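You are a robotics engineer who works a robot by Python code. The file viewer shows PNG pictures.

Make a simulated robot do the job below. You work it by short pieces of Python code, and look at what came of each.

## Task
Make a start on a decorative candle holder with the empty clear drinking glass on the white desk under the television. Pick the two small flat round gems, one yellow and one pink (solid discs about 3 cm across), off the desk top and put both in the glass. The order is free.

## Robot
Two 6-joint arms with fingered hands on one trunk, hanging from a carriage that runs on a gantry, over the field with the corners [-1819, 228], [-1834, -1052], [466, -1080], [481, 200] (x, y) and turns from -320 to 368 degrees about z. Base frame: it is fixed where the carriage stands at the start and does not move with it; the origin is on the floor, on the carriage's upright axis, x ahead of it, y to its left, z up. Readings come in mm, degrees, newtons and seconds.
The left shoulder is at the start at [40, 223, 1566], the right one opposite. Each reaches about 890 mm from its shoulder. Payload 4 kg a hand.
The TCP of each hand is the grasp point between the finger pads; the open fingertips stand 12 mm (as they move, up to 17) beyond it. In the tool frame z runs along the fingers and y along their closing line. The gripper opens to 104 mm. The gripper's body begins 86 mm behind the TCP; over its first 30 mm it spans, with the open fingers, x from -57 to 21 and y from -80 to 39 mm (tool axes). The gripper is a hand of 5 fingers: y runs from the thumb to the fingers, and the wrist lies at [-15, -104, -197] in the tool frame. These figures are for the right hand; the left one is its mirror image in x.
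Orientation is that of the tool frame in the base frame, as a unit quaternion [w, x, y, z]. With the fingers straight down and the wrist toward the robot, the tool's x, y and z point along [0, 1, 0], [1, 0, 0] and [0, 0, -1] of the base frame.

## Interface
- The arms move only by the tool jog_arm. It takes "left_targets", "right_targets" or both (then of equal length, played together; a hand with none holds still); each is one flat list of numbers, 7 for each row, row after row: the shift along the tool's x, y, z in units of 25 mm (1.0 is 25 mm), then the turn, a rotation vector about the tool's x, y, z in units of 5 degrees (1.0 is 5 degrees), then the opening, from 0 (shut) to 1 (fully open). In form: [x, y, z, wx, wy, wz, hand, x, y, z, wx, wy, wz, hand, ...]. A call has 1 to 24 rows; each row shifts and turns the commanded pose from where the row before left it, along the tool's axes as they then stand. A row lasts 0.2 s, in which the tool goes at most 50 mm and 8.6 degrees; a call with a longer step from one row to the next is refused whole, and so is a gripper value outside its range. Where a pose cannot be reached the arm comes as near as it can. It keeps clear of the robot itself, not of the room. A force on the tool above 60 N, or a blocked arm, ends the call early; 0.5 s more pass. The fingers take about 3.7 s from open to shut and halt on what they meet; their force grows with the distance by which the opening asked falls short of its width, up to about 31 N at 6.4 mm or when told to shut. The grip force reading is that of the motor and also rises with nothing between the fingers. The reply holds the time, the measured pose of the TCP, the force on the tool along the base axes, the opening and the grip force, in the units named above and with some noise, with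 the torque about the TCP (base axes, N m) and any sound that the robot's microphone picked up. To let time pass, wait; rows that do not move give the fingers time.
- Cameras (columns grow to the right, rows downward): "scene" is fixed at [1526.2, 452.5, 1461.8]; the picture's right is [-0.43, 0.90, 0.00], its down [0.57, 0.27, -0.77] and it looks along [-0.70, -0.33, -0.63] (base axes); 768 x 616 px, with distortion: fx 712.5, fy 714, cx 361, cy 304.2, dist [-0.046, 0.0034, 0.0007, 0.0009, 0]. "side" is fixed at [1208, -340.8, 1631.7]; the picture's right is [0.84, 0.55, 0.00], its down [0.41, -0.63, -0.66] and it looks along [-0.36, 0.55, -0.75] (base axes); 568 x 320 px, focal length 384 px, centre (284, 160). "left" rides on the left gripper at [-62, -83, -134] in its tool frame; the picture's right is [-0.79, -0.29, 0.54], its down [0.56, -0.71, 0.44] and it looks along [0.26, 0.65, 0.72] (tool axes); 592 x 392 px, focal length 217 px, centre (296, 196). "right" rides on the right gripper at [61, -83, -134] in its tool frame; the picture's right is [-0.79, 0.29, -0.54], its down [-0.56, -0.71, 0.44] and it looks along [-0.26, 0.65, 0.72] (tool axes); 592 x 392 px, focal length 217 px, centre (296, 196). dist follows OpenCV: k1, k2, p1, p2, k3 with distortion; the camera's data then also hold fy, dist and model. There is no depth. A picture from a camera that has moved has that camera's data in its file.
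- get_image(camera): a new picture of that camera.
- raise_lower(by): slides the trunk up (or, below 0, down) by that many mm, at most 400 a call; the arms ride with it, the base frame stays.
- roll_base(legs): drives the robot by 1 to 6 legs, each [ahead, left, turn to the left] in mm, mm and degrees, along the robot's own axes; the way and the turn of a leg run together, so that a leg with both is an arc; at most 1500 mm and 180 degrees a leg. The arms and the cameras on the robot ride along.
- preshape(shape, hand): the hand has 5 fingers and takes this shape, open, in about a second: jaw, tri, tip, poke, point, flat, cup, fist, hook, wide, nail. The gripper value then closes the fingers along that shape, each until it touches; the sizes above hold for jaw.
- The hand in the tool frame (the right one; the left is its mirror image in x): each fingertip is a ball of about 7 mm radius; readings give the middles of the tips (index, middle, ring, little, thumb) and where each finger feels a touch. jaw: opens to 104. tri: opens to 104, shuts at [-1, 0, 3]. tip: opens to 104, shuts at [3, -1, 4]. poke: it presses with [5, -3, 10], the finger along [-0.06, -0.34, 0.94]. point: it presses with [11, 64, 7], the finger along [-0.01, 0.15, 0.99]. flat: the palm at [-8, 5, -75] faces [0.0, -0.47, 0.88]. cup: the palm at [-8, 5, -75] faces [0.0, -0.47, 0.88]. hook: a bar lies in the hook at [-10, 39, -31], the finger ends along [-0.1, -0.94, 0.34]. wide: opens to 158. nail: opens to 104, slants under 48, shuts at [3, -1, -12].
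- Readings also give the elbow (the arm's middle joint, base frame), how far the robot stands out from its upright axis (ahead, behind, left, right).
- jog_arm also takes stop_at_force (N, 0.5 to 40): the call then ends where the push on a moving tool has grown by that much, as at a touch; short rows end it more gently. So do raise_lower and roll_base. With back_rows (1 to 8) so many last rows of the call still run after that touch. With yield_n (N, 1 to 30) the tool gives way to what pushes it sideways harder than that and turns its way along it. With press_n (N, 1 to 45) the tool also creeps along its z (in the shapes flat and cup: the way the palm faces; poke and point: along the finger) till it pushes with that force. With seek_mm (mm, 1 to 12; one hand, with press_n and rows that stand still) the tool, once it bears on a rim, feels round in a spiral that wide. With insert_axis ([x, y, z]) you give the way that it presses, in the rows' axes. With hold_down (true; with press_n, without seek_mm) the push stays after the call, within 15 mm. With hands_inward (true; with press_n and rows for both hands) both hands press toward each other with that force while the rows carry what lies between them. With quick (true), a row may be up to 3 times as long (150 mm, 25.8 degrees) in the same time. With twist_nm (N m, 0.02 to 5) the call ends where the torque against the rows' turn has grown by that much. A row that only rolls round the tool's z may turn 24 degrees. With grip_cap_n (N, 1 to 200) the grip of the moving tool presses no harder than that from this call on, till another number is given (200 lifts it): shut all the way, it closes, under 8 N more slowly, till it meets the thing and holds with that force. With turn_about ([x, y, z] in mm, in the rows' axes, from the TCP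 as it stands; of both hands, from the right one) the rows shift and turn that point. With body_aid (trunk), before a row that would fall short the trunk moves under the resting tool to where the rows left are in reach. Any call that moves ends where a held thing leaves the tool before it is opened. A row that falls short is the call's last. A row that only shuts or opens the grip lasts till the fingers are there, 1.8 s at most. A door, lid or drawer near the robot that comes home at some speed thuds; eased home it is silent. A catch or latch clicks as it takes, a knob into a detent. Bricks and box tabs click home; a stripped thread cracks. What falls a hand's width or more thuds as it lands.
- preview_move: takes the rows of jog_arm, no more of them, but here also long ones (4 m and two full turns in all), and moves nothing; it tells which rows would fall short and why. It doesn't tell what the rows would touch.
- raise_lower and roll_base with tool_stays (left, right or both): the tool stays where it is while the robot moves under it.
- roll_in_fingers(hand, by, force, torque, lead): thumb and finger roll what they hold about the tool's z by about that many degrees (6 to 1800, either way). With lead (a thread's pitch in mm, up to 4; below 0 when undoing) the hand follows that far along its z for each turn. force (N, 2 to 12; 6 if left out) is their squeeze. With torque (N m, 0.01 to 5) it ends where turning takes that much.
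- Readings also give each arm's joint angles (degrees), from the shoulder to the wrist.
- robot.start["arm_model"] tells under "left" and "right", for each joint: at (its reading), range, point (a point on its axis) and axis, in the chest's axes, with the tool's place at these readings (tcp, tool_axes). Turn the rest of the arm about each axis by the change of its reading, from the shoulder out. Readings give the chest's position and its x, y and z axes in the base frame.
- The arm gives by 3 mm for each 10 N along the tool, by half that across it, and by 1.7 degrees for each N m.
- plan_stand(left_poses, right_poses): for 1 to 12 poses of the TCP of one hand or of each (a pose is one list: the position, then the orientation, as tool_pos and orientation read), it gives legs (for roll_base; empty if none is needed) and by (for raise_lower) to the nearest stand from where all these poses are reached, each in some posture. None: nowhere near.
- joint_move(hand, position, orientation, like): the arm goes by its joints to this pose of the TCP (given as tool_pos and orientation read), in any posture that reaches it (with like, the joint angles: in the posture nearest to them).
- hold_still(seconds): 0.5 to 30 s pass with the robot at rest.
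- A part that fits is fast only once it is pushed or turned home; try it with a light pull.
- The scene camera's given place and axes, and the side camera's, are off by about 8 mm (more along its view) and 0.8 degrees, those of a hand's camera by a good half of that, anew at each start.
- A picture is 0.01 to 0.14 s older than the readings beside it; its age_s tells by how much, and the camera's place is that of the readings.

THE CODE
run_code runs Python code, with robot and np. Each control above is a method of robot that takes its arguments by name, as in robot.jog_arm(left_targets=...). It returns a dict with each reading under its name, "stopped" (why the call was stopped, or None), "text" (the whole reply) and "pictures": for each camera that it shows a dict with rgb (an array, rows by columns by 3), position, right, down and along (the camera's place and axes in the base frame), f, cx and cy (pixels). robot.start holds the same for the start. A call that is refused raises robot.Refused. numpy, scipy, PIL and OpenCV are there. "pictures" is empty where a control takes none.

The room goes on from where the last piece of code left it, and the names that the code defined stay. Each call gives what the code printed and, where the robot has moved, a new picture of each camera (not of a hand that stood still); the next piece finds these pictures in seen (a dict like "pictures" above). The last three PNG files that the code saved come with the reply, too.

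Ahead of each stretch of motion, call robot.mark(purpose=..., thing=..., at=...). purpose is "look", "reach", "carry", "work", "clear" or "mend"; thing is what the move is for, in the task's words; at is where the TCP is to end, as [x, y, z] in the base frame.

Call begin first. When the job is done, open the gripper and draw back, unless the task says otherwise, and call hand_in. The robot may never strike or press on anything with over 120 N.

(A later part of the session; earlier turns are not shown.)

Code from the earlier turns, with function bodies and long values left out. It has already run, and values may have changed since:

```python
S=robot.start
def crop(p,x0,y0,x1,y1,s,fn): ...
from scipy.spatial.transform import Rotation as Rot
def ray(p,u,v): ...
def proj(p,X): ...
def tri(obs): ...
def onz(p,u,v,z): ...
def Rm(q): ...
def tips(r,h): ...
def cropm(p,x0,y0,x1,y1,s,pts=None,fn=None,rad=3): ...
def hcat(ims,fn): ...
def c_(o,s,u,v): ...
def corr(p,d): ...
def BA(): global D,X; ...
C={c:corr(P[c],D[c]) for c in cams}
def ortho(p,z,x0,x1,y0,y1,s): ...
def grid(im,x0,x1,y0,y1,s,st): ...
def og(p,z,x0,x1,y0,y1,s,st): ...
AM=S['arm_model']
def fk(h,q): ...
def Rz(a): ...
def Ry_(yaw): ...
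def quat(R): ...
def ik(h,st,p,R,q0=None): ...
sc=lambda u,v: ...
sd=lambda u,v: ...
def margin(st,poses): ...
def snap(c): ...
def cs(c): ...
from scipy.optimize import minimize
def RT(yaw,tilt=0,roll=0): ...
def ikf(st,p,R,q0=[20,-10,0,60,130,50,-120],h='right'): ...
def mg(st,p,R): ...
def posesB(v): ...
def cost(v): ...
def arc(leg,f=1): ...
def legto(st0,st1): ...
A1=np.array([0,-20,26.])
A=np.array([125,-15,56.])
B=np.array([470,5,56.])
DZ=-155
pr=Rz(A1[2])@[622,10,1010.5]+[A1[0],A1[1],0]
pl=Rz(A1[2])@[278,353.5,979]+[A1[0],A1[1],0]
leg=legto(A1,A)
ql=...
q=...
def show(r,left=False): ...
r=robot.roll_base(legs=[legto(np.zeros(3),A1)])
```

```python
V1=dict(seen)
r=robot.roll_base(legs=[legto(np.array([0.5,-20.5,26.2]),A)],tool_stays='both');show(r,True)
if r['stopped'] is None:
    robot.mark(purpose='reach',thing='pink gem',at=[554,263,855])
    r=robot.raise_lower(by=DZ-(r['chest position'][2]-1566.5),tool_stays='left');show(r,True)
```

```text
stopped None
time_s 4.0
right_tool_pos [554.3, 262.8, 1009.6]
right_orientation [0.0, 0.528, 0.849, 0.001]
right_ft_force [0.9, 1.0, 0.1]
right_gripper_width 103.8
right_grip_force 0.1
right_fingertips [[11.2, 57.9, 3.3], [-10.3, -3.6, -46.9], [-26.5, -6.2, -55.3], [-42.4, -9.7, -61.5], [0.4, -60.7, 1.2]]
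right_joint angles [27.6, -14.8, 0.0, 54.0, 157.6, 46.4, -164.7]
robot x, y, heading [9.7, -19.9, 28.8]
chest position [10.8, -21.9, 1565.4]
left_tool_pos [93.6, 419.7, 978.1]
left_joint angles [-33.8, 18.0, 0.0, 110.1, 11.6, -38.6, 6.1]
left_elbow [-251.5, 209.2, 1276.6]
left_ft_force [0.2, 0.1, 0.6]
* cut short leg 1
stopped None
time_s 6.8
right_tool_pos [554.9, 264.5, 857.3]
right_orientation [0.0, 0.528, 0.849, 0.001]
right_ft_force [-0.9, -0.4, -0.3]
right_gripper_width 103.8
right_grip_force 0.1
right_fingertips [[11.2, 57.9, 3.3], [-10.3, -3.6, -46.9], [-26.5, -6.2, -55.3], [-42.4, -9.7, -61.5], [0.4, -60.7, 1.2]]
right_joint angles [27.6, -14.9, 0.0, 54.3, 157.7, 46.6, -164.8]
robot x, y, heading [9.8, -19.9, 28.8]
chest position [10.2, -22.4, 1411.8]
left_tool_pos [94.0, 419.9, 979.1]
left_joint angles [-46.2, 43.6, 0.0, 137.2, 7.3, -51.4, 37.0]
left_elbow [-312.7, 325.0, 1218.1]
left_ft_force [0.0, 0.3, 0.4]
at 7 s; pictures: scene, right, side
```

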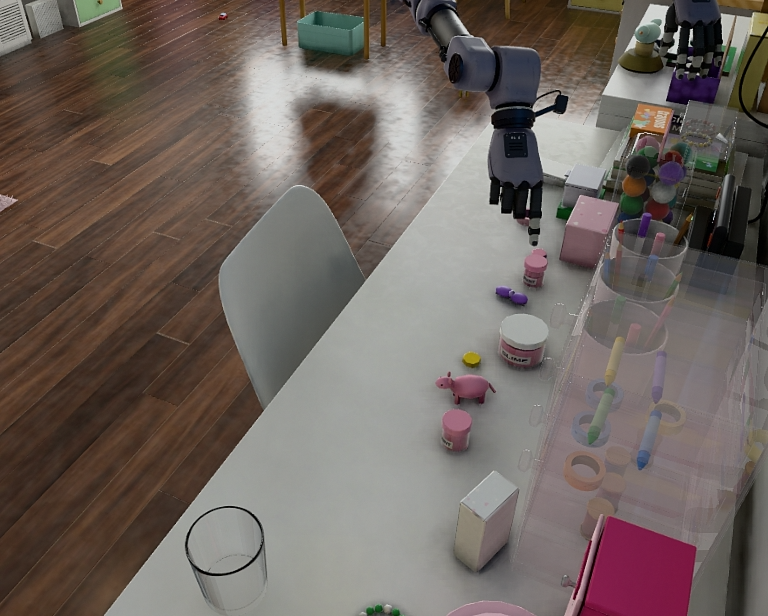

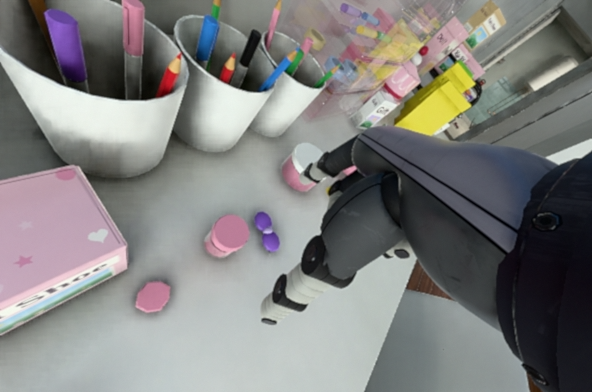

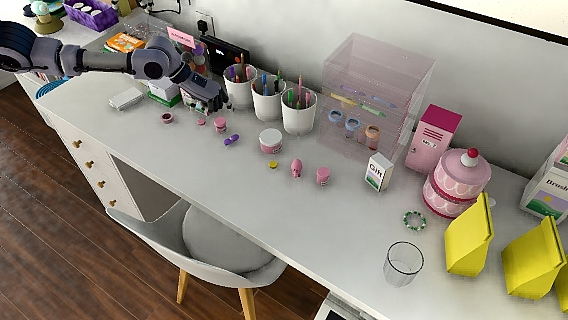

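```python
V2=dict(seen);r2=r
print(r['text'][-400:])
st=(10,-21,28.8,-155)
for y in (10,20,26,32):
  for p in ([468,288,790],[465,291,770],[465,291,735]):
    q,e=ikf(st,p,RT(y),r['right_joint angles']);print(y,p,q.round(),round(e))
def rows_to(p0,R0_,way,g,step=35,astep=7,nmin=1):
    # way: list of (p,R); returns flat rows
    rows=[];p=np.array(p0,float);R=R0_.copy()
    for pt,Rt in way:
        pt=np.array(pt,float);rv=Rot.from_matrix(R.T@Rt).as_rotvec()
        n=max(nmin,int(np.ceil(np.linalg.norm(pt-p)/step)),int(np.ceil(np.degrees(np.linalg.norm(rv))/astep)))
        dp=(pt-p)/n
        for i in range(n):
            rows.append([*(R.T@dp/25),*(np.degrees(rv)/n/5),g]);R=R@Rot.from_rotvec(rv/n).as_matrix();p=p+dp
    return [float(x) for row in rows for x in row]
def cur(r): return np.array(r['right_tool_pos']),Rm(r['right_orientation'])
print(robot.preview_move(right_targets=rows_to(*cur(r),[([468,288,790],RT(26)),([466,289,735],RT(26))],.36))['text'])
a=corr(V1['right'],D['right']);b=corr(V2['right'],D['right'])
hcat([og(a,744,420,510,250,340,6,10),og(b,744,420,510,250,340,6,10)],'a.png')
pts=np.array([X[k] for k in X])
cropm(a,60,160,340,340,5,pts,'b.png');cropm(b,60,130,340,330,5,pts,'c.png');
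```

```text
.2, -55.3], [-42.4, -9.7, -61.5], [0.4, -60.7, 1.2]]
right_joint angles: [27.6, -14.9, 0.0, 54.3, 157.7, 46.6, -164.8]
right_elbow: [271.6, -38.0, 1132.9]
trunk travel left (down, up): [-585.0, 215.0]
robot x, y, heading: [9.8, -19.9, 28.8]
stands out: [682.0, 195.0, 541.0, 291.0]
chest position: [10.2, -22.4, 1411.8]
chest axes: [[0.8772, 0.4802, 0.0], [-0.4802, 0.8772, 0.0], [0.0, -0.0001, 1.0]]
10 [468, 288, 790] [  28.  -24.    0.   39.  125.   45. -124.] 0
10 [465, 291, 770] [  37.  -24.    0.   20.  118.   40. -109.] 3
10 [465, 291, 735] [  35.  -22.    0.   20.  117.   35. -107.] 24
20 [468, 288, 790] [  24.  -22.    0.   45.  135.   40. -141.] 0
20 [465, 291, 770] [  30.  -22.    0.   32.  129.   36. -131.] 0
20 [465, 291, 735] [  35.  -21.    0.   19.  121.   29. -118.] 17
26 [468, 288, 790] [  23.  -21.    0.   46.  142.   38. -151.] 0
26 [465, 291, 770] [  28.  -21.    0.   35.  137.   33. -143.] 0
26 [465, 291, 735] [  35.  -20.    0.   18.  125.   25. -127.] 14
32 [468, 288, 790] [  23.  -20.    0.   47.  150.   36. -162.] 0
32 [465, 291, 770] [  27.  -19.    0.   36.  145.   31. -155.] 0
32 [465, 291, 735] [  35.  -18.    0.   17.  132.   21. -137.] 12
right hand would fall short: row 1, 2, 3, 4 (row 1: the arm would meet the robot's body; short by 28.0 mm and 0.0 degrees; no clear posture reaches the last pose from here; with body_aid the robot looks for a place from which the rows are in reach)
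right fingertips at the last pose, as now bent (base frame): [[513.0, 323.0, 731.0], [466.0, 277.0, 781.0], [471.0, 262.0, 789.0], [475.0, 246.0, 796.0], [412.0, 262.0, 732.0]]
at 7 s; pictures: scene, side, a.png, b.png, c.png
```

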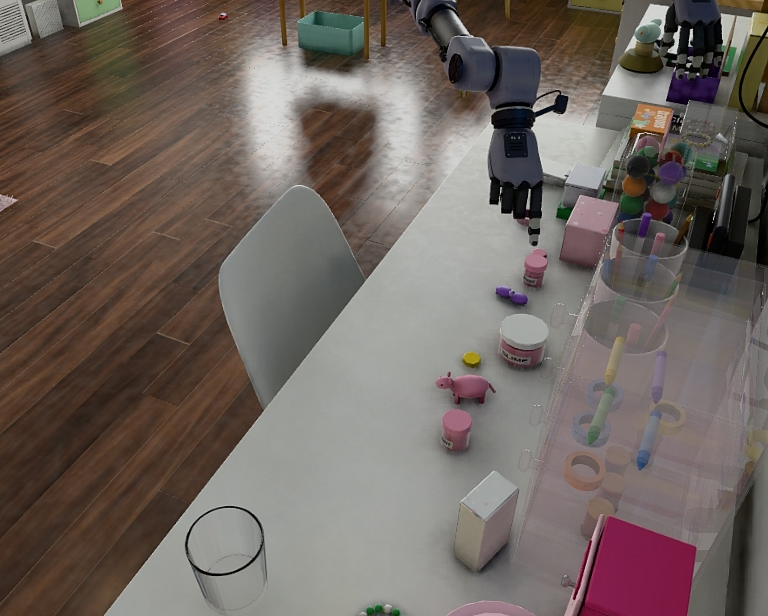

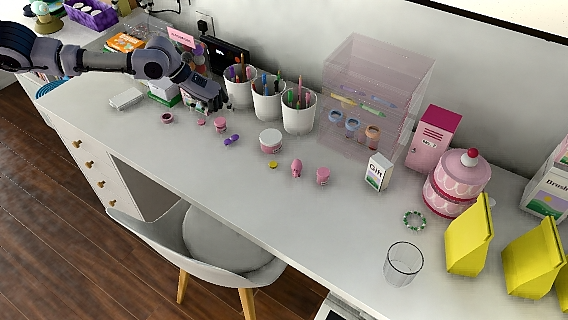

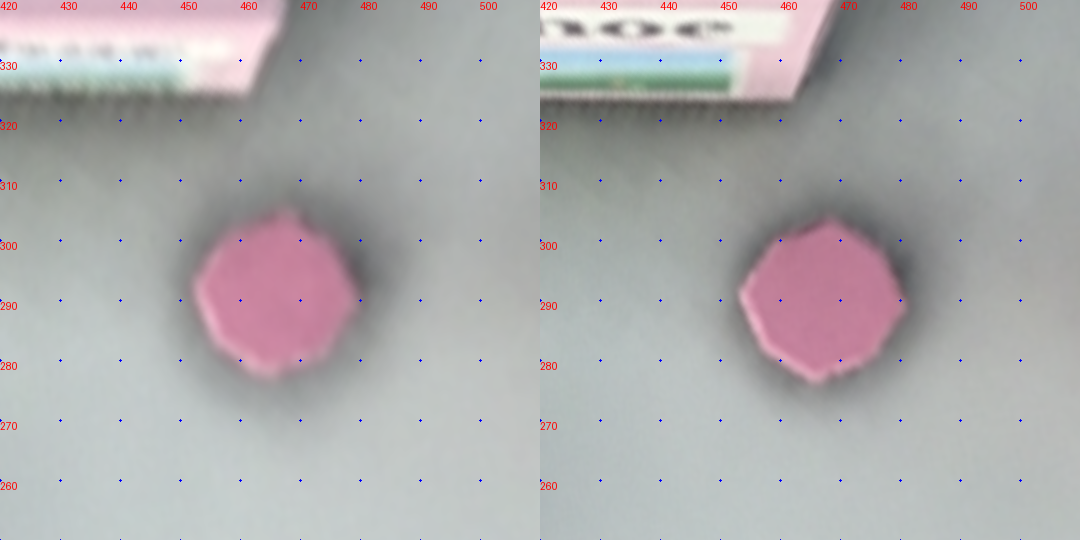

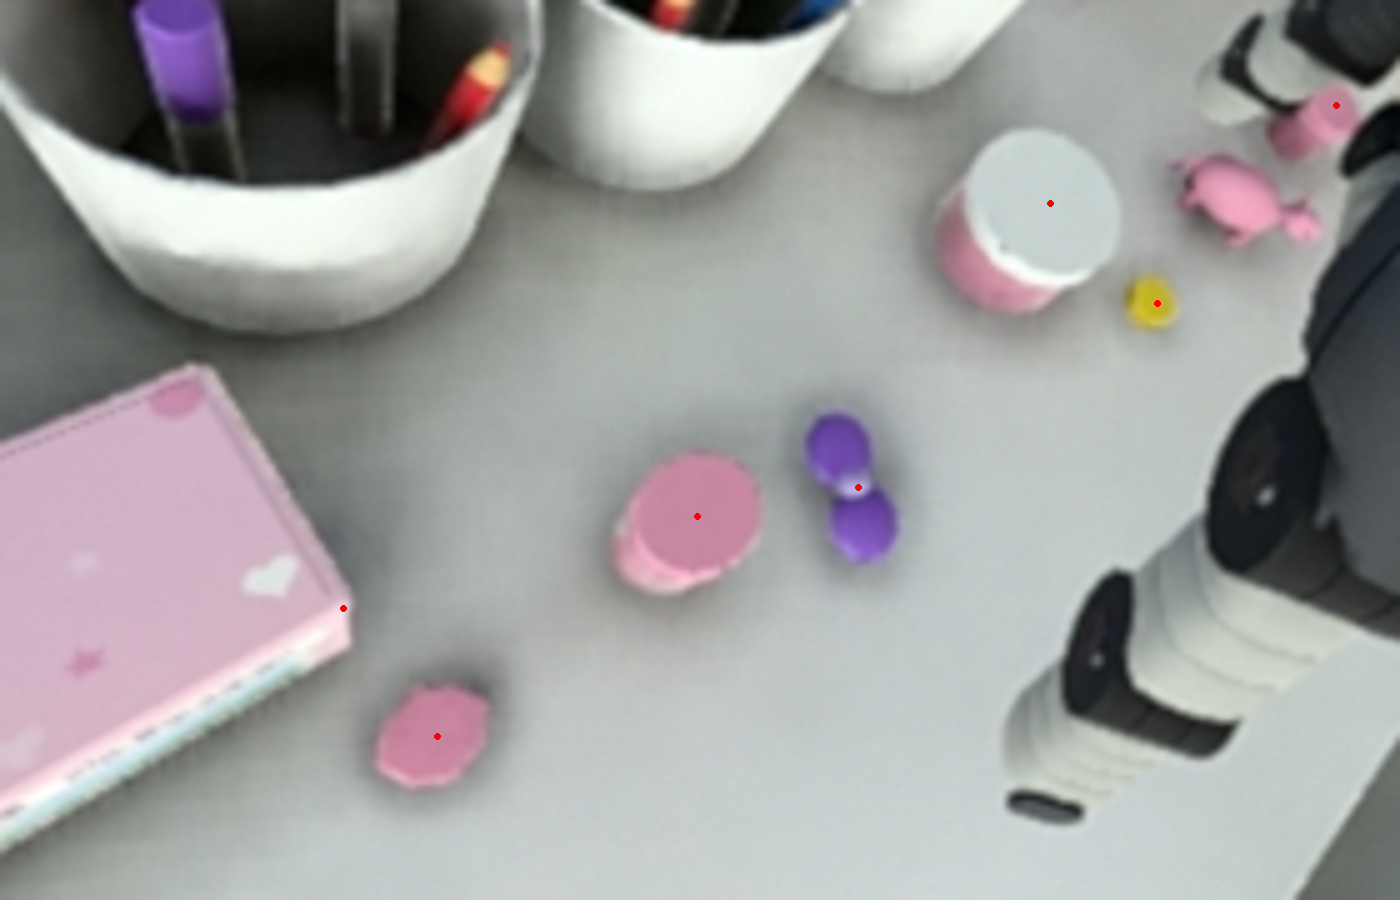

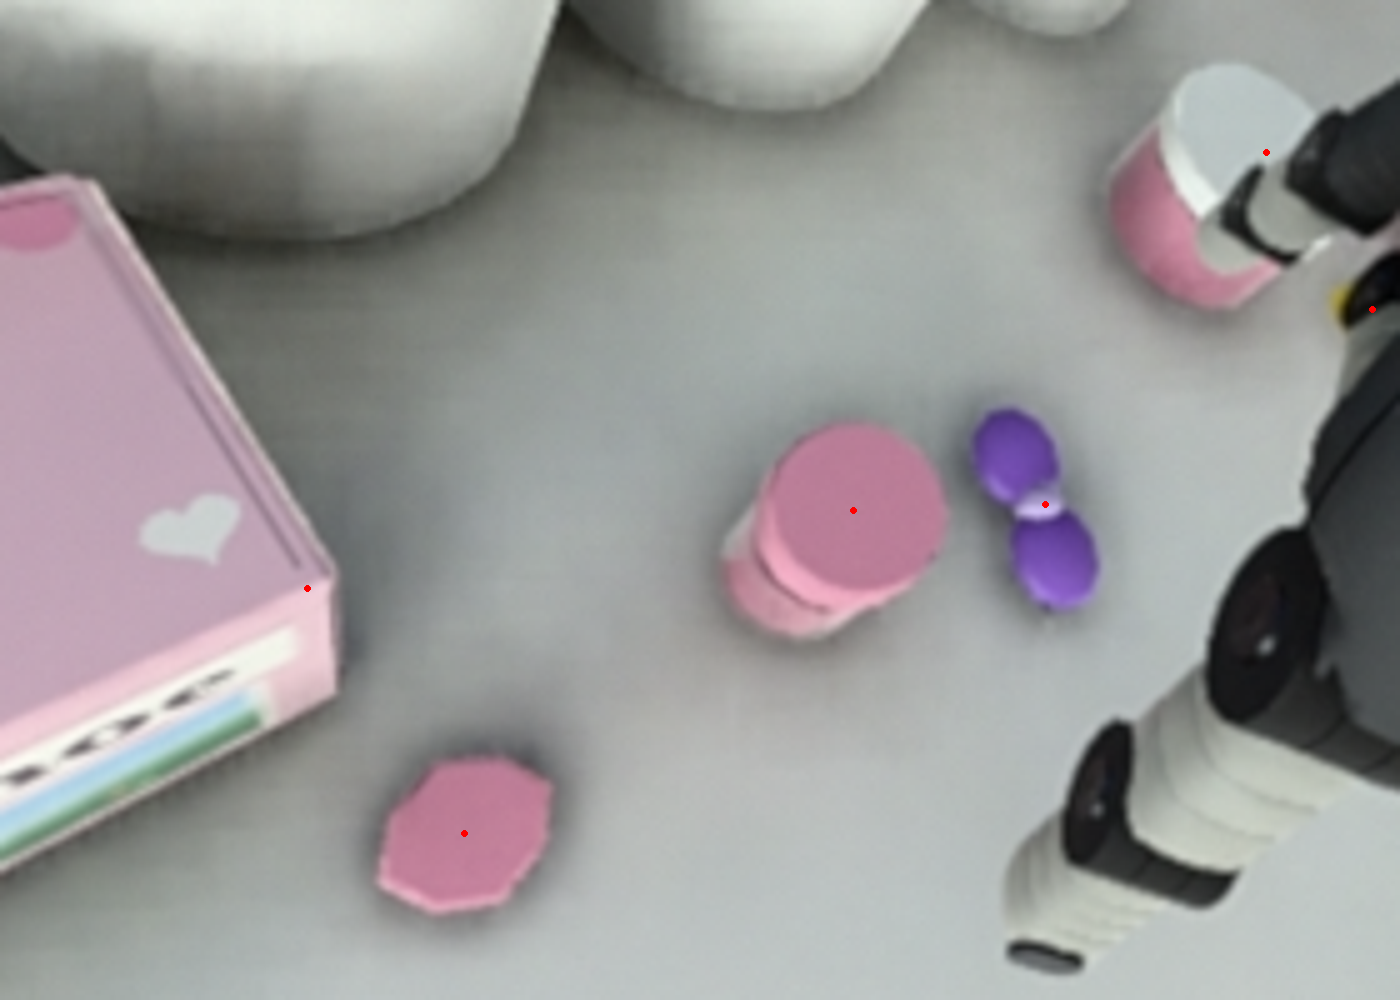

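```python
def stand(r):
    c=r['chest position'];ax=r['chest axes'][0];return (c[0],c[1],np.degrees(np.arctan2(ax[1],ax[0])),c[2]-1566.5)
def w_of(q,st,h='right'):
    p,R,_=fk(h,q);Rc=Rz(st[2]);return Rc@p+[st[0],st[1],1566.5+st[3]],Rot.from_matrix(Rc@R).as_matrix()
st=stand(r)
def prev(way,**k):
    return robot.preview_move(right_targets=rows_to(*cur(r),way,.36,**k))['text'].split('\n')[0]
for q1 in (35,25,15,5,-5,-15,-25):
    q4=85-q1*.9
    way=[w_of([27,5,0,56,145,46,-145],st),w_of([q1,8,0,q4,140,48,-135],st)]+[w_of([q1,q2,0,q4,140,48,-135],st) for q2 in range(4,-24,-2)]
    t=prev(way,step=1000,astep=100);print(q1,t[:200])
```

```text
35 right hand would fall short: row 14, 15, 16 (row 14: the arm would meet the robot's body; short by 8.0 mm and 1.0 degrees; the last pose is in reach with the trunk moved by -550.0 mm; with body_aid th
25 right hand would fall short: row 12, 13, 14, 15, 16 (row 12: the arm would meet the robot's body; short by 3.0 mm and 0.0 degrees; no clear posture reaches the last pose from here; with body_aid the r
15 right hand would fall short: row 11, 12, 13, 14, 15, 16 (row 11: the arm would meet the robot's body; short by 10.0 mm and 1.0 degrees; the last pose is in reach with the trunk moved by 100.0 mm; with
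5 right hand would fall short: row 11, 12, 13, 14, 15, 16 (row 11: the arm would meet the robot's body; short by 6.0 mm and 0.0 degrees; no clear posture reaches the last pose from here; with body_aid t
-5 right hand would fall short: row 11, 12, 13, 14, 15, 16 (row 11: the arm would meet the robot's body; short by 4.0 mm and 0.0 degrees; no clear posture reaches the last pose from here; with body_aid t
-15 right hand would fall short: row 11, 12, 13, 14, 15, 16 (row 11: the arm would meet the robot's body; short by 6.0 mm and 1.0 degrees; no clear posture reaches the last pose from here; with body_aid t
-25 right hand would fall short: row 11, 12, 13, 14, 15, 16 (row 11: the arm would meet the robot's body; short by 7.0 mm and 1.0 degrees; no clear posture reaches the last pose from here; with body_aid t
at 7 s; pictures: scene, side
```

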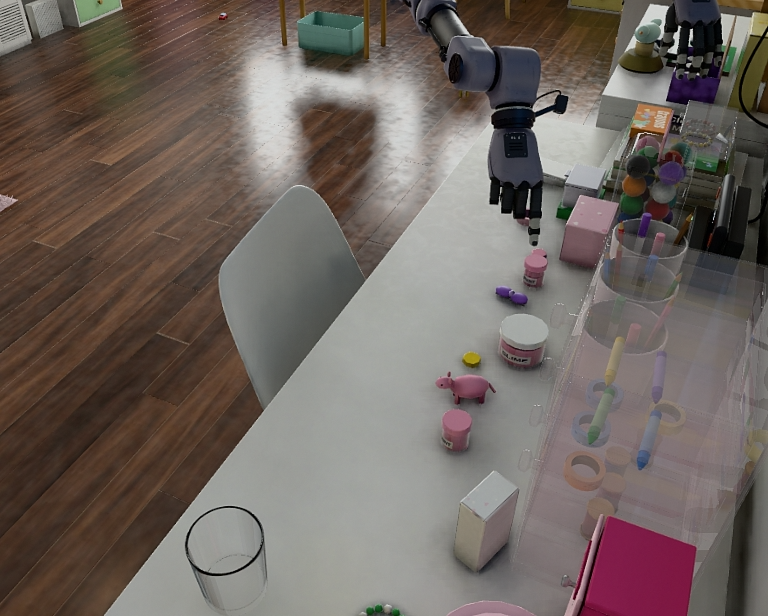

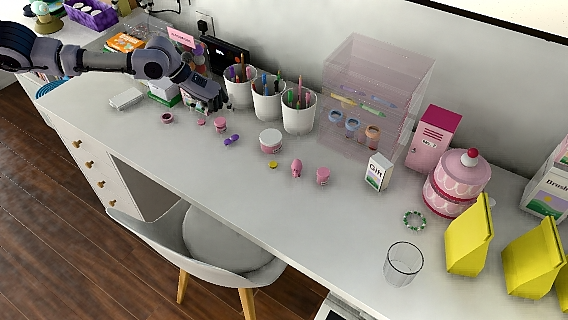

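```python
def mg(st,p,R):
    q,e=ikf(st,p,R)
    return min((q[1]+10)*2,(q[3]-20)*.5,162-q[4],q[6]+170)-e,q
for tmax,ymax in((12,20),(12,30),(18,30)):
    x0=np.array([5,58,-16,ymax-1,-25,tmax*.9])
    s=minimize(cost,x0,method='Nelder-Mead',bounds=[(-15,12),(35,85),(-20,-12),(0,ymax),(-50,10),(0,tmax)],options=dict(maxfev=220,initial_simplex=x0+np.vstack([np.zeros(6),np.diag([-3,5,2,-4,8,-tmax*.3])])))
    v=s.x;print(v.round(1),-s.fun)
    for p,R in posesB(v):print('   ',mg((472,v[0]*10,v[1],v[2]*10),p,R)[1].round())
pr,Rr=cur(r);pl=np.array(r['left_tool_pos'])
for A in [(70,30,54),(60,60,45),(90,10,60)]:
    A=np.array(A,float);leg=legto(np.array(st[:3]),A);print(A,np.round(leg))
    q=r['right_joint angles'];ql=r['left_joint angles']
    for f in (.1,.25,.5,.75,1):
        s=arc(leg,f);s=np.array([*(Rz(st[2])[:2,:2]@s[:2]+st[:2]),s[2]+st[2]])
        q,e=ikf((*s,DZ),pr,Rr,q);ql,el=ikf((*s,DZ),pl,RT(26),ql,'left');print('  ',s.round(),q.round(),ql.round(),round(e+el))
    for p,y in [([468,288,790],19),([466,289,735],19)]:
        q,e=ikf((*A,DZ),p,RT(y),q);print('  A ',p,q.round(),round(e))
hcat([og(C[c],743,745,795,242,292,8,10) for c in('scene','right')]+[og(a,743,745,795,242,292,8,10)],'a.png')
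```

```text
[ 12.   57.7 -12.   20.  -45.8  12. ] 1.731564557553461
    [ -23.   -8.    0.   88.  137.   40. -120.]
    [ -28.   -8.    0.  103.  144.   47. -129.]
    [ 31.  27.   0.  24. 150.  61. -75.]
    [ 18.  31.   0.  54. 160.  78. -83.]
[ 12.   52.6 -12.   29.8 -36.2  12. ] 5.9779837971693075
    [ -22.   -7.    0.   86.  147.   33. -138.]
    [ -27.   -7.    0.  101.  154.   40. -147.]
    [ 29.  24.   0.  32. 147.  57. -84.]
    [ 18.  27.   0.  57. 156.  71. -92.]
[ 12.   55.2 -12.5  29.6 -37.6  15.7] 8.105286417313087
    [ -23.   -6.    0.   88.  146.   34. -135.]
    [ -29.   -6.    0.  103.  153.   42. -144.]
    [ 25.  25.   0.  36. 145.  61. -80.]
    [ 16.  29.   0.  59. 154.  74. -88.]
[70. 30. 54.] [80. -0. 25.]
   [ 17. -18.  31.] [  24.  -13.    0.   60.  159.   49. -165.] [-42.  38.   0. 138.  11. -56.  27.] 0
   [ 27. -12.  35.] [  20.  -10.    0.   69.  161.   52. -164.] [-36.  30.   0. 139.  15. -62.  15.] 0
   [43.  0. 41.] [  13.   -5.    0.   80.  164.   57. -161.] [-29.  17.   0. 139.  17. -71.  -2.] 0
   [57. 14. 48.] [   6.    2.    0.   89.  167.   61. -155.] [-24.   6.   0. 138.  16. -79. -15.] 0
   [70. 30. 54.] [  -1.   10.    0.   97.  171.   64. -148.] [-20.  -5.   0. 137.  14. -85. -28.] 0
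  A  [468, 288, 790] [  -4.   -7.    0.   89.  149.   56. -136.] 0
  A  [466, 289, 735] [  -1.   -6.    0.   76.  145.   48. -129.] 0
[60. 60. 45.] [90. 36. 16.]
   [ 16. -15.  30.] [  25.  -14.    0.   60.  159.   49. -166.] [-44.  39.   0. 138.  10. -55.  29.] 0
   [25. -3. 33.] [  20.  -11.    0.   67.  161.   52. -166.] [-40.  31.   0. 140.  12. -59.  19.] 0
   [38. 17. 37.] [  13.   -7.    0.   78.  164.   55. -165.] [-36.  19.   0. 141.  13. -66.   5.] 0
   [50. 38. 41.] [   7.   -2.    0.   87.  168.   58. -163.] [-34.   8.   0. 143.  12. -72.  -8.] 0
   [60. 60. 45.] [   1.    4.    0.   94.  171.   61. -158.] [-32.  -3.   0. 144.  10. -77. -20.] 0
  A  [468, 288, 790] [  -4.  -10.    0.   87.  150.   52. -146.] 0
  A  [466, 289, 735] [   0.   -9.    0.   74.  145.   43. -138.] 0
[90. 10. 60.] [ 81. -33.  31.]
   [ 19. -21.  32.] [  24.  -13.    0.   61.  159.   49. -164.] [-41.  38.   0. 138.  12. -56.  26.] 0
   [ 32. -18.  37.] [  19.  -10.    0.   70.  161.   53. -163.] [-34.  30.   0. 138.  17. -63.  13.] 0
   [ 52. -12.  44.] [  11.   -4.    0.   82.  163.   58. -158.] [-25.  18.   0. 137.  20. -73.  -4.] 0
   [72. -2. 52.] [   4.    4.    0.   92.  166.   63. -151.] [-19.   7.   0. 135.  20. -81. -19.] 0
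   [90. 10. 60.] [  -4.   12.    0.  101.  169.   67. -141.] [-14.  -4.   0. 133.  17. -88. -31.] 0
  A  [468, 288, 790] [  -6.   -6.    0.   91.  147.   59. -131.] 0
  A  [466, 289, 735] [  -2.   -5.    0.   78.  143.   51. -123.] 0
at 7 s; pictures: a.png
```

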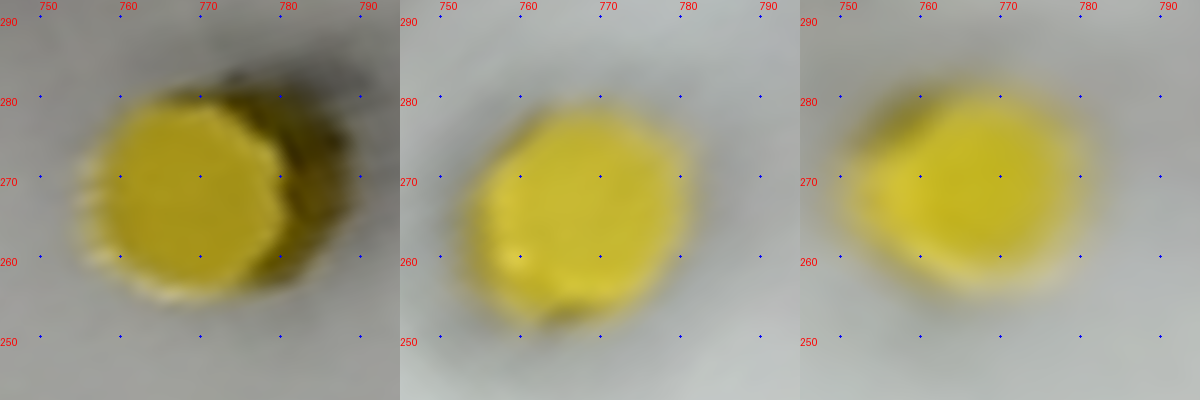

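```python
print('lamp',tri([(C['scene'],648,30),(C['side'],40.5,8.5)]))
out=[]
for hd in (62,68,74):
  for x in (100,120,140,160):
    for y in (-70,-45,-20,5):
        A=(x,y,hd,DZ)
        q0,e0=ikf(A,pr,Rr,[0,5,0,100,160,65,-140]);q1,e1=ikf(A,[468,288,790],RT(19));q2,e2=ikf(A,[466,289,730],RT(19))
        out.append((round(min(163-q0[4],q1[1]+10,(q2[3]-30)/3),1),A,q0.round(),q1.round(),q2.round()))
for hd in (62,68,74):
    for o in sorted([o for o in out if o[1][2]==hd],key=lambda o:-o[0])[:3]:print(*o)
```

```text
lamp (array([-348.1,  329.6,  894.1]), [4.2, 4.2])
0.4 (100, -70, 62, -155) [   5.    5.    0.   91.  162.   67. -141.] [   5.  -10.    0.   79.  141.   60. -126.] [  11.   -9.    0.   62.  136.   51. -116.]
-0.6 (120, -20, 62, -155) [  -3.    7.    0.  101.  164.   68. -140.] [  -4.  -10.    0.   90.  142.   60. -128.] [   0.   -9.    0.   74.  138.   52. -119.]
-1.1 (120, -45, 62, -155) [   0.    4.    0.   97.  162.   68. -141.] [  -0.  -11.    0.   85.  140.   60. -127.] [   4.  -10.    0.   69.  136.   52. -117.]
0.8 (140, -45, 68, -155) [  -5.    8.    0.  103.  162.   71. -134.] [  -4.   -9.    0.   90.  140.   63. -123.] [   1.   -8.    0.   74.  137.   55. -113.]
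0.2 (140, -70, 68, -155) [  -1.    6.    0.   99.  160.   71. -135.] [   0.  -10.    0.   85.  139.   63. -122.] [   5.   -9.    0.   69.  135.   55. -112.]
-0.2 (160, 5, 68, -155) [ -14.   10.    0.  111.  162.   71. -132.] [ -13.  -10.    0.   98.  140.   62. -123.] [  -9.   -9.    0.   84.  136.   54. -115.]
1.7 (160, -70, 74, -155) [  -6.   10.    0.  104.  161.   74. -128.] [  -3.   -8.    0.   90.  140.   67. -117.] [   1.   -7.    0.   74.  137.   59. -108.]
0.3 (160, -45, 74, -155) [ -10.   12.    0.  107.  163.   74. -126.] [  -7.   -7.    0.   94.  141.   67. -118.] [  -3.   -6.    0.   79.  138.   59. -109.]
-1.0 (160, -20, 74, -155) [ -13.   14.    0.  110.  164.   74. -125.] [ -11.   -6.    0.   98.  142.   66. -118.] [  -7.   -6.    0.   83.  138.   58. -110.]
at 7 s; pictures: none, as the robot has not moved
```

```python
def equiv(s,p,R,st):
    Rr_=Rz(st[2]-s[2]);return Rr_@(np.array(p,float)-[s[0],s[1],0])+[st[0],st[1],0],Rr_@R
def along(st,A,f):
    s=arc(legto(np.array(st[:3]),np.array(A,float)),f);return np.array([*(Rz(st[2])[:2,:2]@s[:2]+st[:2]),s[2]+st[2]])
for A in [(150,-58,71),(140,-55,70),(130,-50,69),(120,-45,68),(110,-40,68)]:
    way=[equiv(along(st,A,f),pr,Rr,st) for f in np.linspace(.05,1,14)]+[equiv(A,p,RT(20),st) for p in ([468,287,800],[466,289,770],[466,289,730])]
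    print(A,prev(way,step=1000,astep=100)[:220]);print('   ',[ikf(st,*w)[0].round(1) for w in way[-4:]])
```

```text
(150, -58, 71) every row is in reach
    [array([  -5.1,    9. ,    0. ,  103.1,  161.6,   72.4, -130.7]), array([  -4.1,   -8.3,    0. ,   92.1,  141. ,   65.8, -122.1]), array([  -2.3,   -8. ,    0. ,   84.9,  139.5,   61.8, -117.9]), array([   0.7,   -7.3,    0. ,   74.2,  137.1,   56.2, -111.8])]
(140, -55, 70) every row is in reach
    [array([  -4.4,    9.7,    0. ,  102.2,  162.7,   71.8, -131.6]), array([  -3.7,   -7.6,    0. ,   91.7,  142.1,   65.4, -123. ]), array([  -1.9,   -7.3,    0. ,   84.5,  140.5,   61.3, -118.9]), array([   1.1,   -6.7,    0. ,   73.8,  138. ,   55.6, -112.8])]
(130, -50, 69) every row is in reach
    [array([  -3.9,   10.5,    0. ,  101.5,  163.9,   71.2, -132.3]), array([  -3.5,   -6.7,    0. ,   91.6,  143.3,   65. , -123.9]), array([  -1.8,   -6.6,    0. ,   84.4,  141.6,   60.7, -120. ]), array([   1.2,   -6.1,    0. ,   73.8,  139. ,   55. , -114. ])]
(120, -45, 68) every row is in reach
    [array([  -3.4,   11.3,    0. ,  100.7,  165.1,   70.5, -133.1]), array([  -3.3,   -5.9,    0. ,   91.5,  144.5,   64.5, -124.8]), array([  -1.6,   -5.9,    0. ,   84.3,  142.7,   60.2, -121. ]), array([   1.4,   -5.4,    0. ,   73.6,  140.1,   54.3, -115.1])]
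(110, -40, 68) right hand would fall short: row 13, 14 (row 13: joint 4 at its end (1 is at the shoulder); short by 14.0 mm and 1.0 degrees; another posture of the arm reaches the last pose; with body_aid the robot looks for a place fr
    [array([  -3.5,   13.3,    0. ,  100.4,  166.9,   70.2, -132.6]), array([  -3.5,   -4.2,    0. ,   91.8,  146.2,   64.7, -124.9]), array([  -1.9,   -4.3,    0. ,   84.7,  144.4,   60.3, -121.3]), array([   1. ,   -4. ,    0. ,   74.1,  141.7,   54.2, -115.7])]
at 7 s; pictures: scene, side
```

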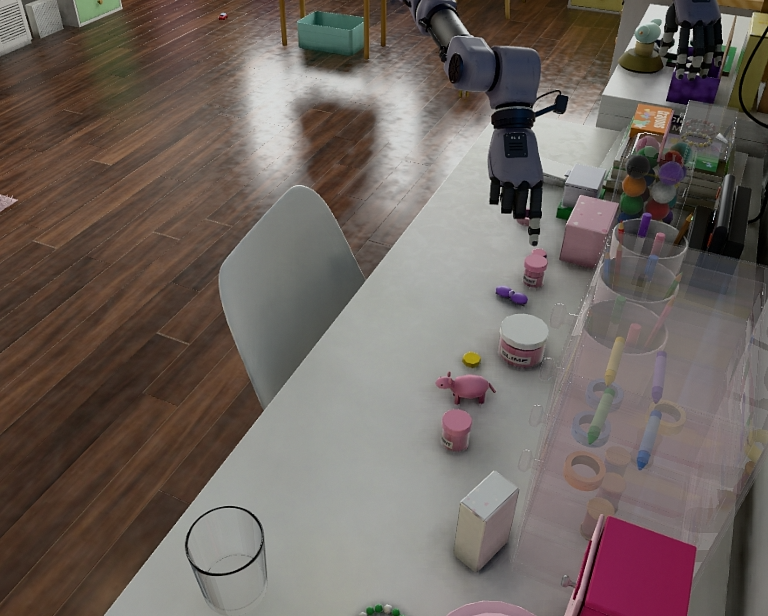

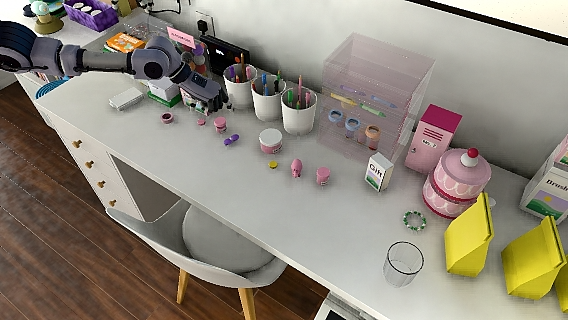

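```python
A=np.array([142,-55,70.])
robot.mark(purpose='reach',thing='pink gem',at=[555,264,857])
r=robot.roll_base(legs=[legto(np.array(st[:3]),A)],tool_stays='right');show(r,True)
```

```text
stopped None
time_s 13.1
right_tool_pos [556.8, 260.3, 855.9]
right_orientation [0.002, 0.527, 0.85, 0.003]
right_ft_force [-0.2, -0.1, 0.6]
right_gripper_width 103.8
right_grip_force 0.1
right_fingertips [[11.2, 57.9, 3.3], [-10.3, -3.6, -46.9], [-26.5, -6.2, -55.3], [-42.4, -9.7, -61.5], [0.4, -60.7, 1.2]]
right_joint angles [-4.9, 9.2, 0.0, 102.4, 162.1, 71.2, -131.8]
robot x, y, heading [140.0, -55.6, 69.6]
chest position [142.6, -57.1, 1412.1]
left_tool_pos [-84.7, 331.6, 978.6]
left_joint angles [-46.1, 43.5, 0.0, 137.1, 7.4, -51.4, 36.9]
left_elbow [-329.9, -8.7, 1220.1]
left_ft_force [0.1, -0.2, 0.5]
at 13 s; pictures: scene, right, left, side
```

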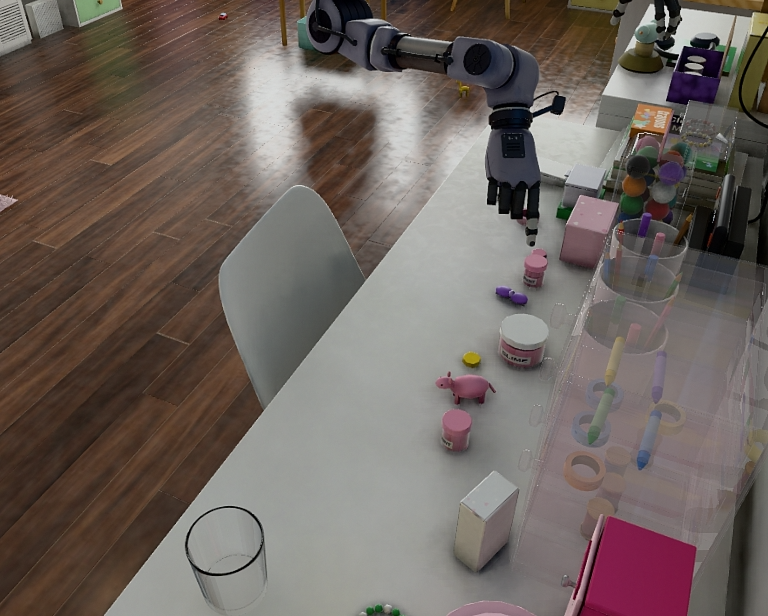

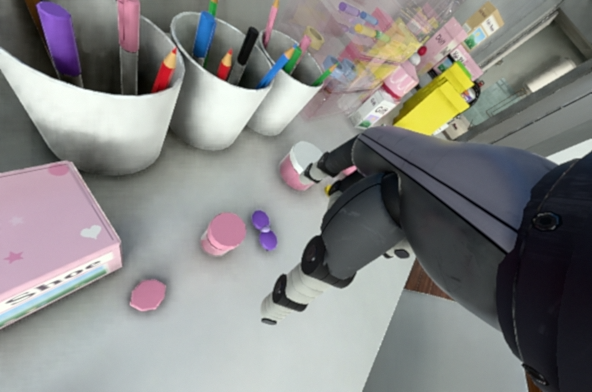

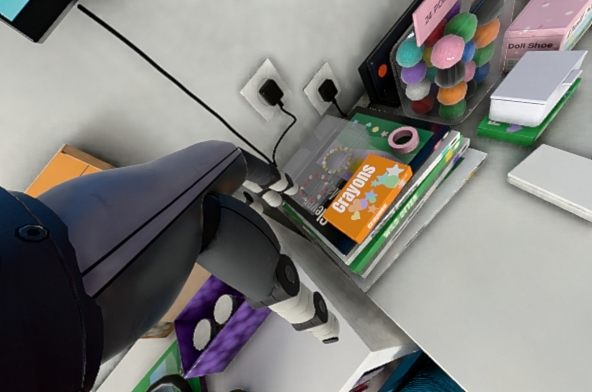

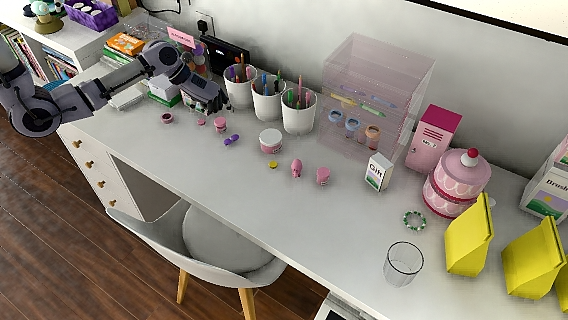

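```python
from math import comb
def bez(p0,Ra,ctrl,Rb,n,g,ease=.6,rot=lambda s:s):
    cp=np.array([p0]+list(ctrl),float);k=len(cp)-1
    u=np.linspace(0,1,400);Bz=sum(comb(k,i)*(u**i*(1-u)**(k-i))[:,None]*cp[i] for i in range(k+1))
    L=np.r_[0,np.cumsum(np.linalg.norm(np.diff(Bz,axis=0),axis=1))];L/=L[-1]
    rv=Rot.from_matrix(Ra.T@Rb).as_rotvec();rows=[];p=cp[0];R=Ra;way=[]
    for i in range(1,n+1):
        t=i/n;s=(1-ease)*t+ease*(3*t*t-2*t**3)
        pn=np.array([np.interp(s,L,Bz[:,j]) for j in range(3)]);Rn=Ra@Rot.from_rotvec(rv*rot(s)).as_matrix()
        rows+=[*(R.T@(pn-p)/25),*(np.degrees(Rot.from_matrix(R.T@Rn).as_rotvec())/5),g(s) if callable(g) else g];p,R=pn,Rn;way.append((pn,Rn))
    return [float(x) for x in rows],way
V3=dict(seen)
rows,way=bez(*cur(r),[[480,272,850],[467,284,788]],RT(20),12,.35)
t=robot.preview_move(right_targets=rows)['text'];print(t)
if t.startswith('every'):
    robot.mark(purpose='reach',thing='pink gem',at=[467,284,788])
    r=robot.jog_arm(right_targets=rows);show(r)
```

```text
every row is in reach
right fingertips at the last pose, as now bent (base frame): [[517.0, 314.0, 785.0], [466.0, 273.0, 835.0], [469.0, 257.0, 843.0], [471.0, 241.0, 850.0], [410.0, 263.0, 786.0]]
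stopped None
time_s 15.7
right_tool_pos [465.3, 285.4, 789.7]
right_orientation [0.002, 0.573, 0.819, 0.0]
right_ft_force [-0.1, 1.4, -0.3]
right_gripper_width 36.6
right_grip_force 0.1
right_fingertips [[8.0, 24.3, -12.2], [-10.3, -3.6, -46.9], [-26.5, -6.2, -55.3], [-42.4, -9.7, -61.5], [0.9, -25.7, -13.3]]
right_joint angles [-3.5, -8.4, 0.0, 89.3, 140.5, 63.5, -121.7]
robot x, y, heading [140.0, -55.6, 69.6]
chest position [142.4, -57.1, 1412.1]
* right joints allow a turn about the tool's z of [20.0, -30.0]
at 16 s; pictures: scene, right, side
```

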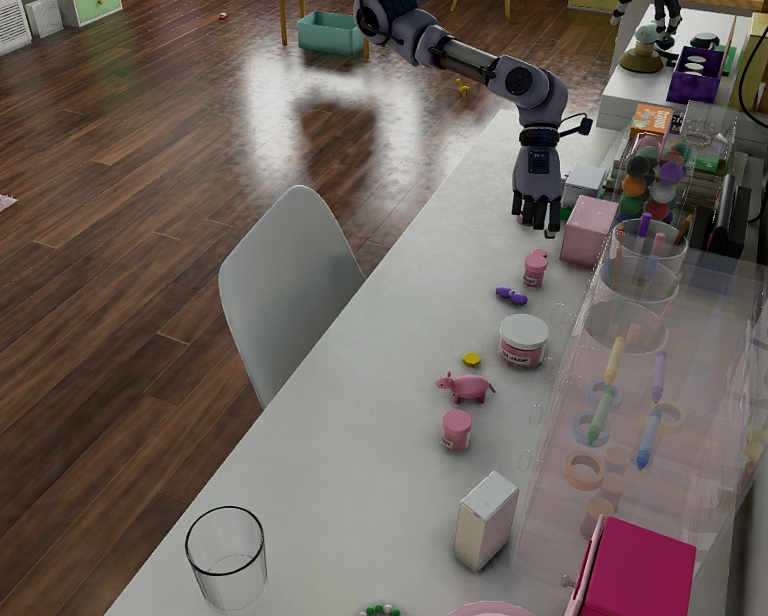

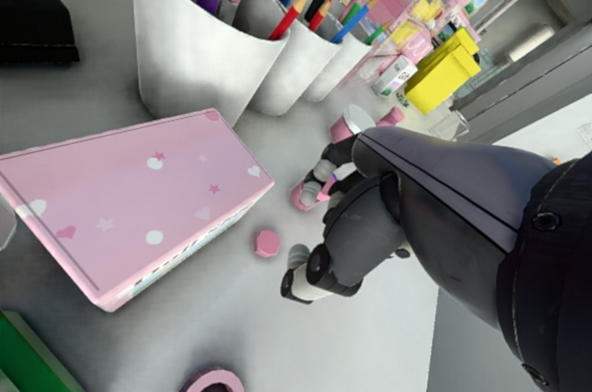

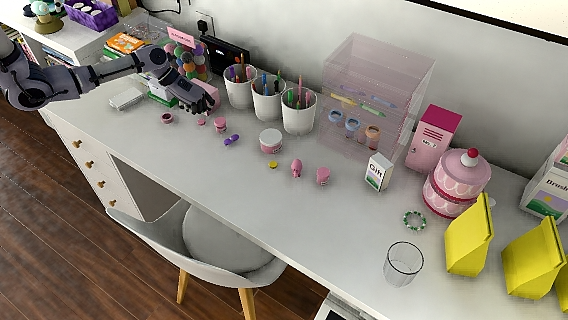

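```python
V4=dict(seen);r4=r
b=corr(V4['right'],D['right']);T=tips(r,'right');print(T)
cropm(b,230,130,400,320,6,np.vstack([T,X['pink'],X['pot1'],X['boxc']]),'a.png')
hcat([og(corr(V3['right'],D['right']),744,436,496,260,320,8,10),og(b,744,436,496,260,320,8,10),og(corr(V3['right'],D['right']),780,513,573,270,330,8,10)],'b.png')
hcat([cropm(corr(V4['scene'],D['scene']),495,165,595,295,7,T),cropm(corr(V4['side'],D['side']),160,60,240,140,10,T)],'c.png')
```

```text
[[485.34611878 301.27212935 801.92941665]
 [465.29449261 274.59762605 836.62513918]
 [468.37680799 258.5070684  845.07222664]
 [470.51803294 242.38481945 851.31628335]
 [440.80469946 277.46740807 802.93798461]]
at 16 s; pictures: a.png, b.png, c.png
```

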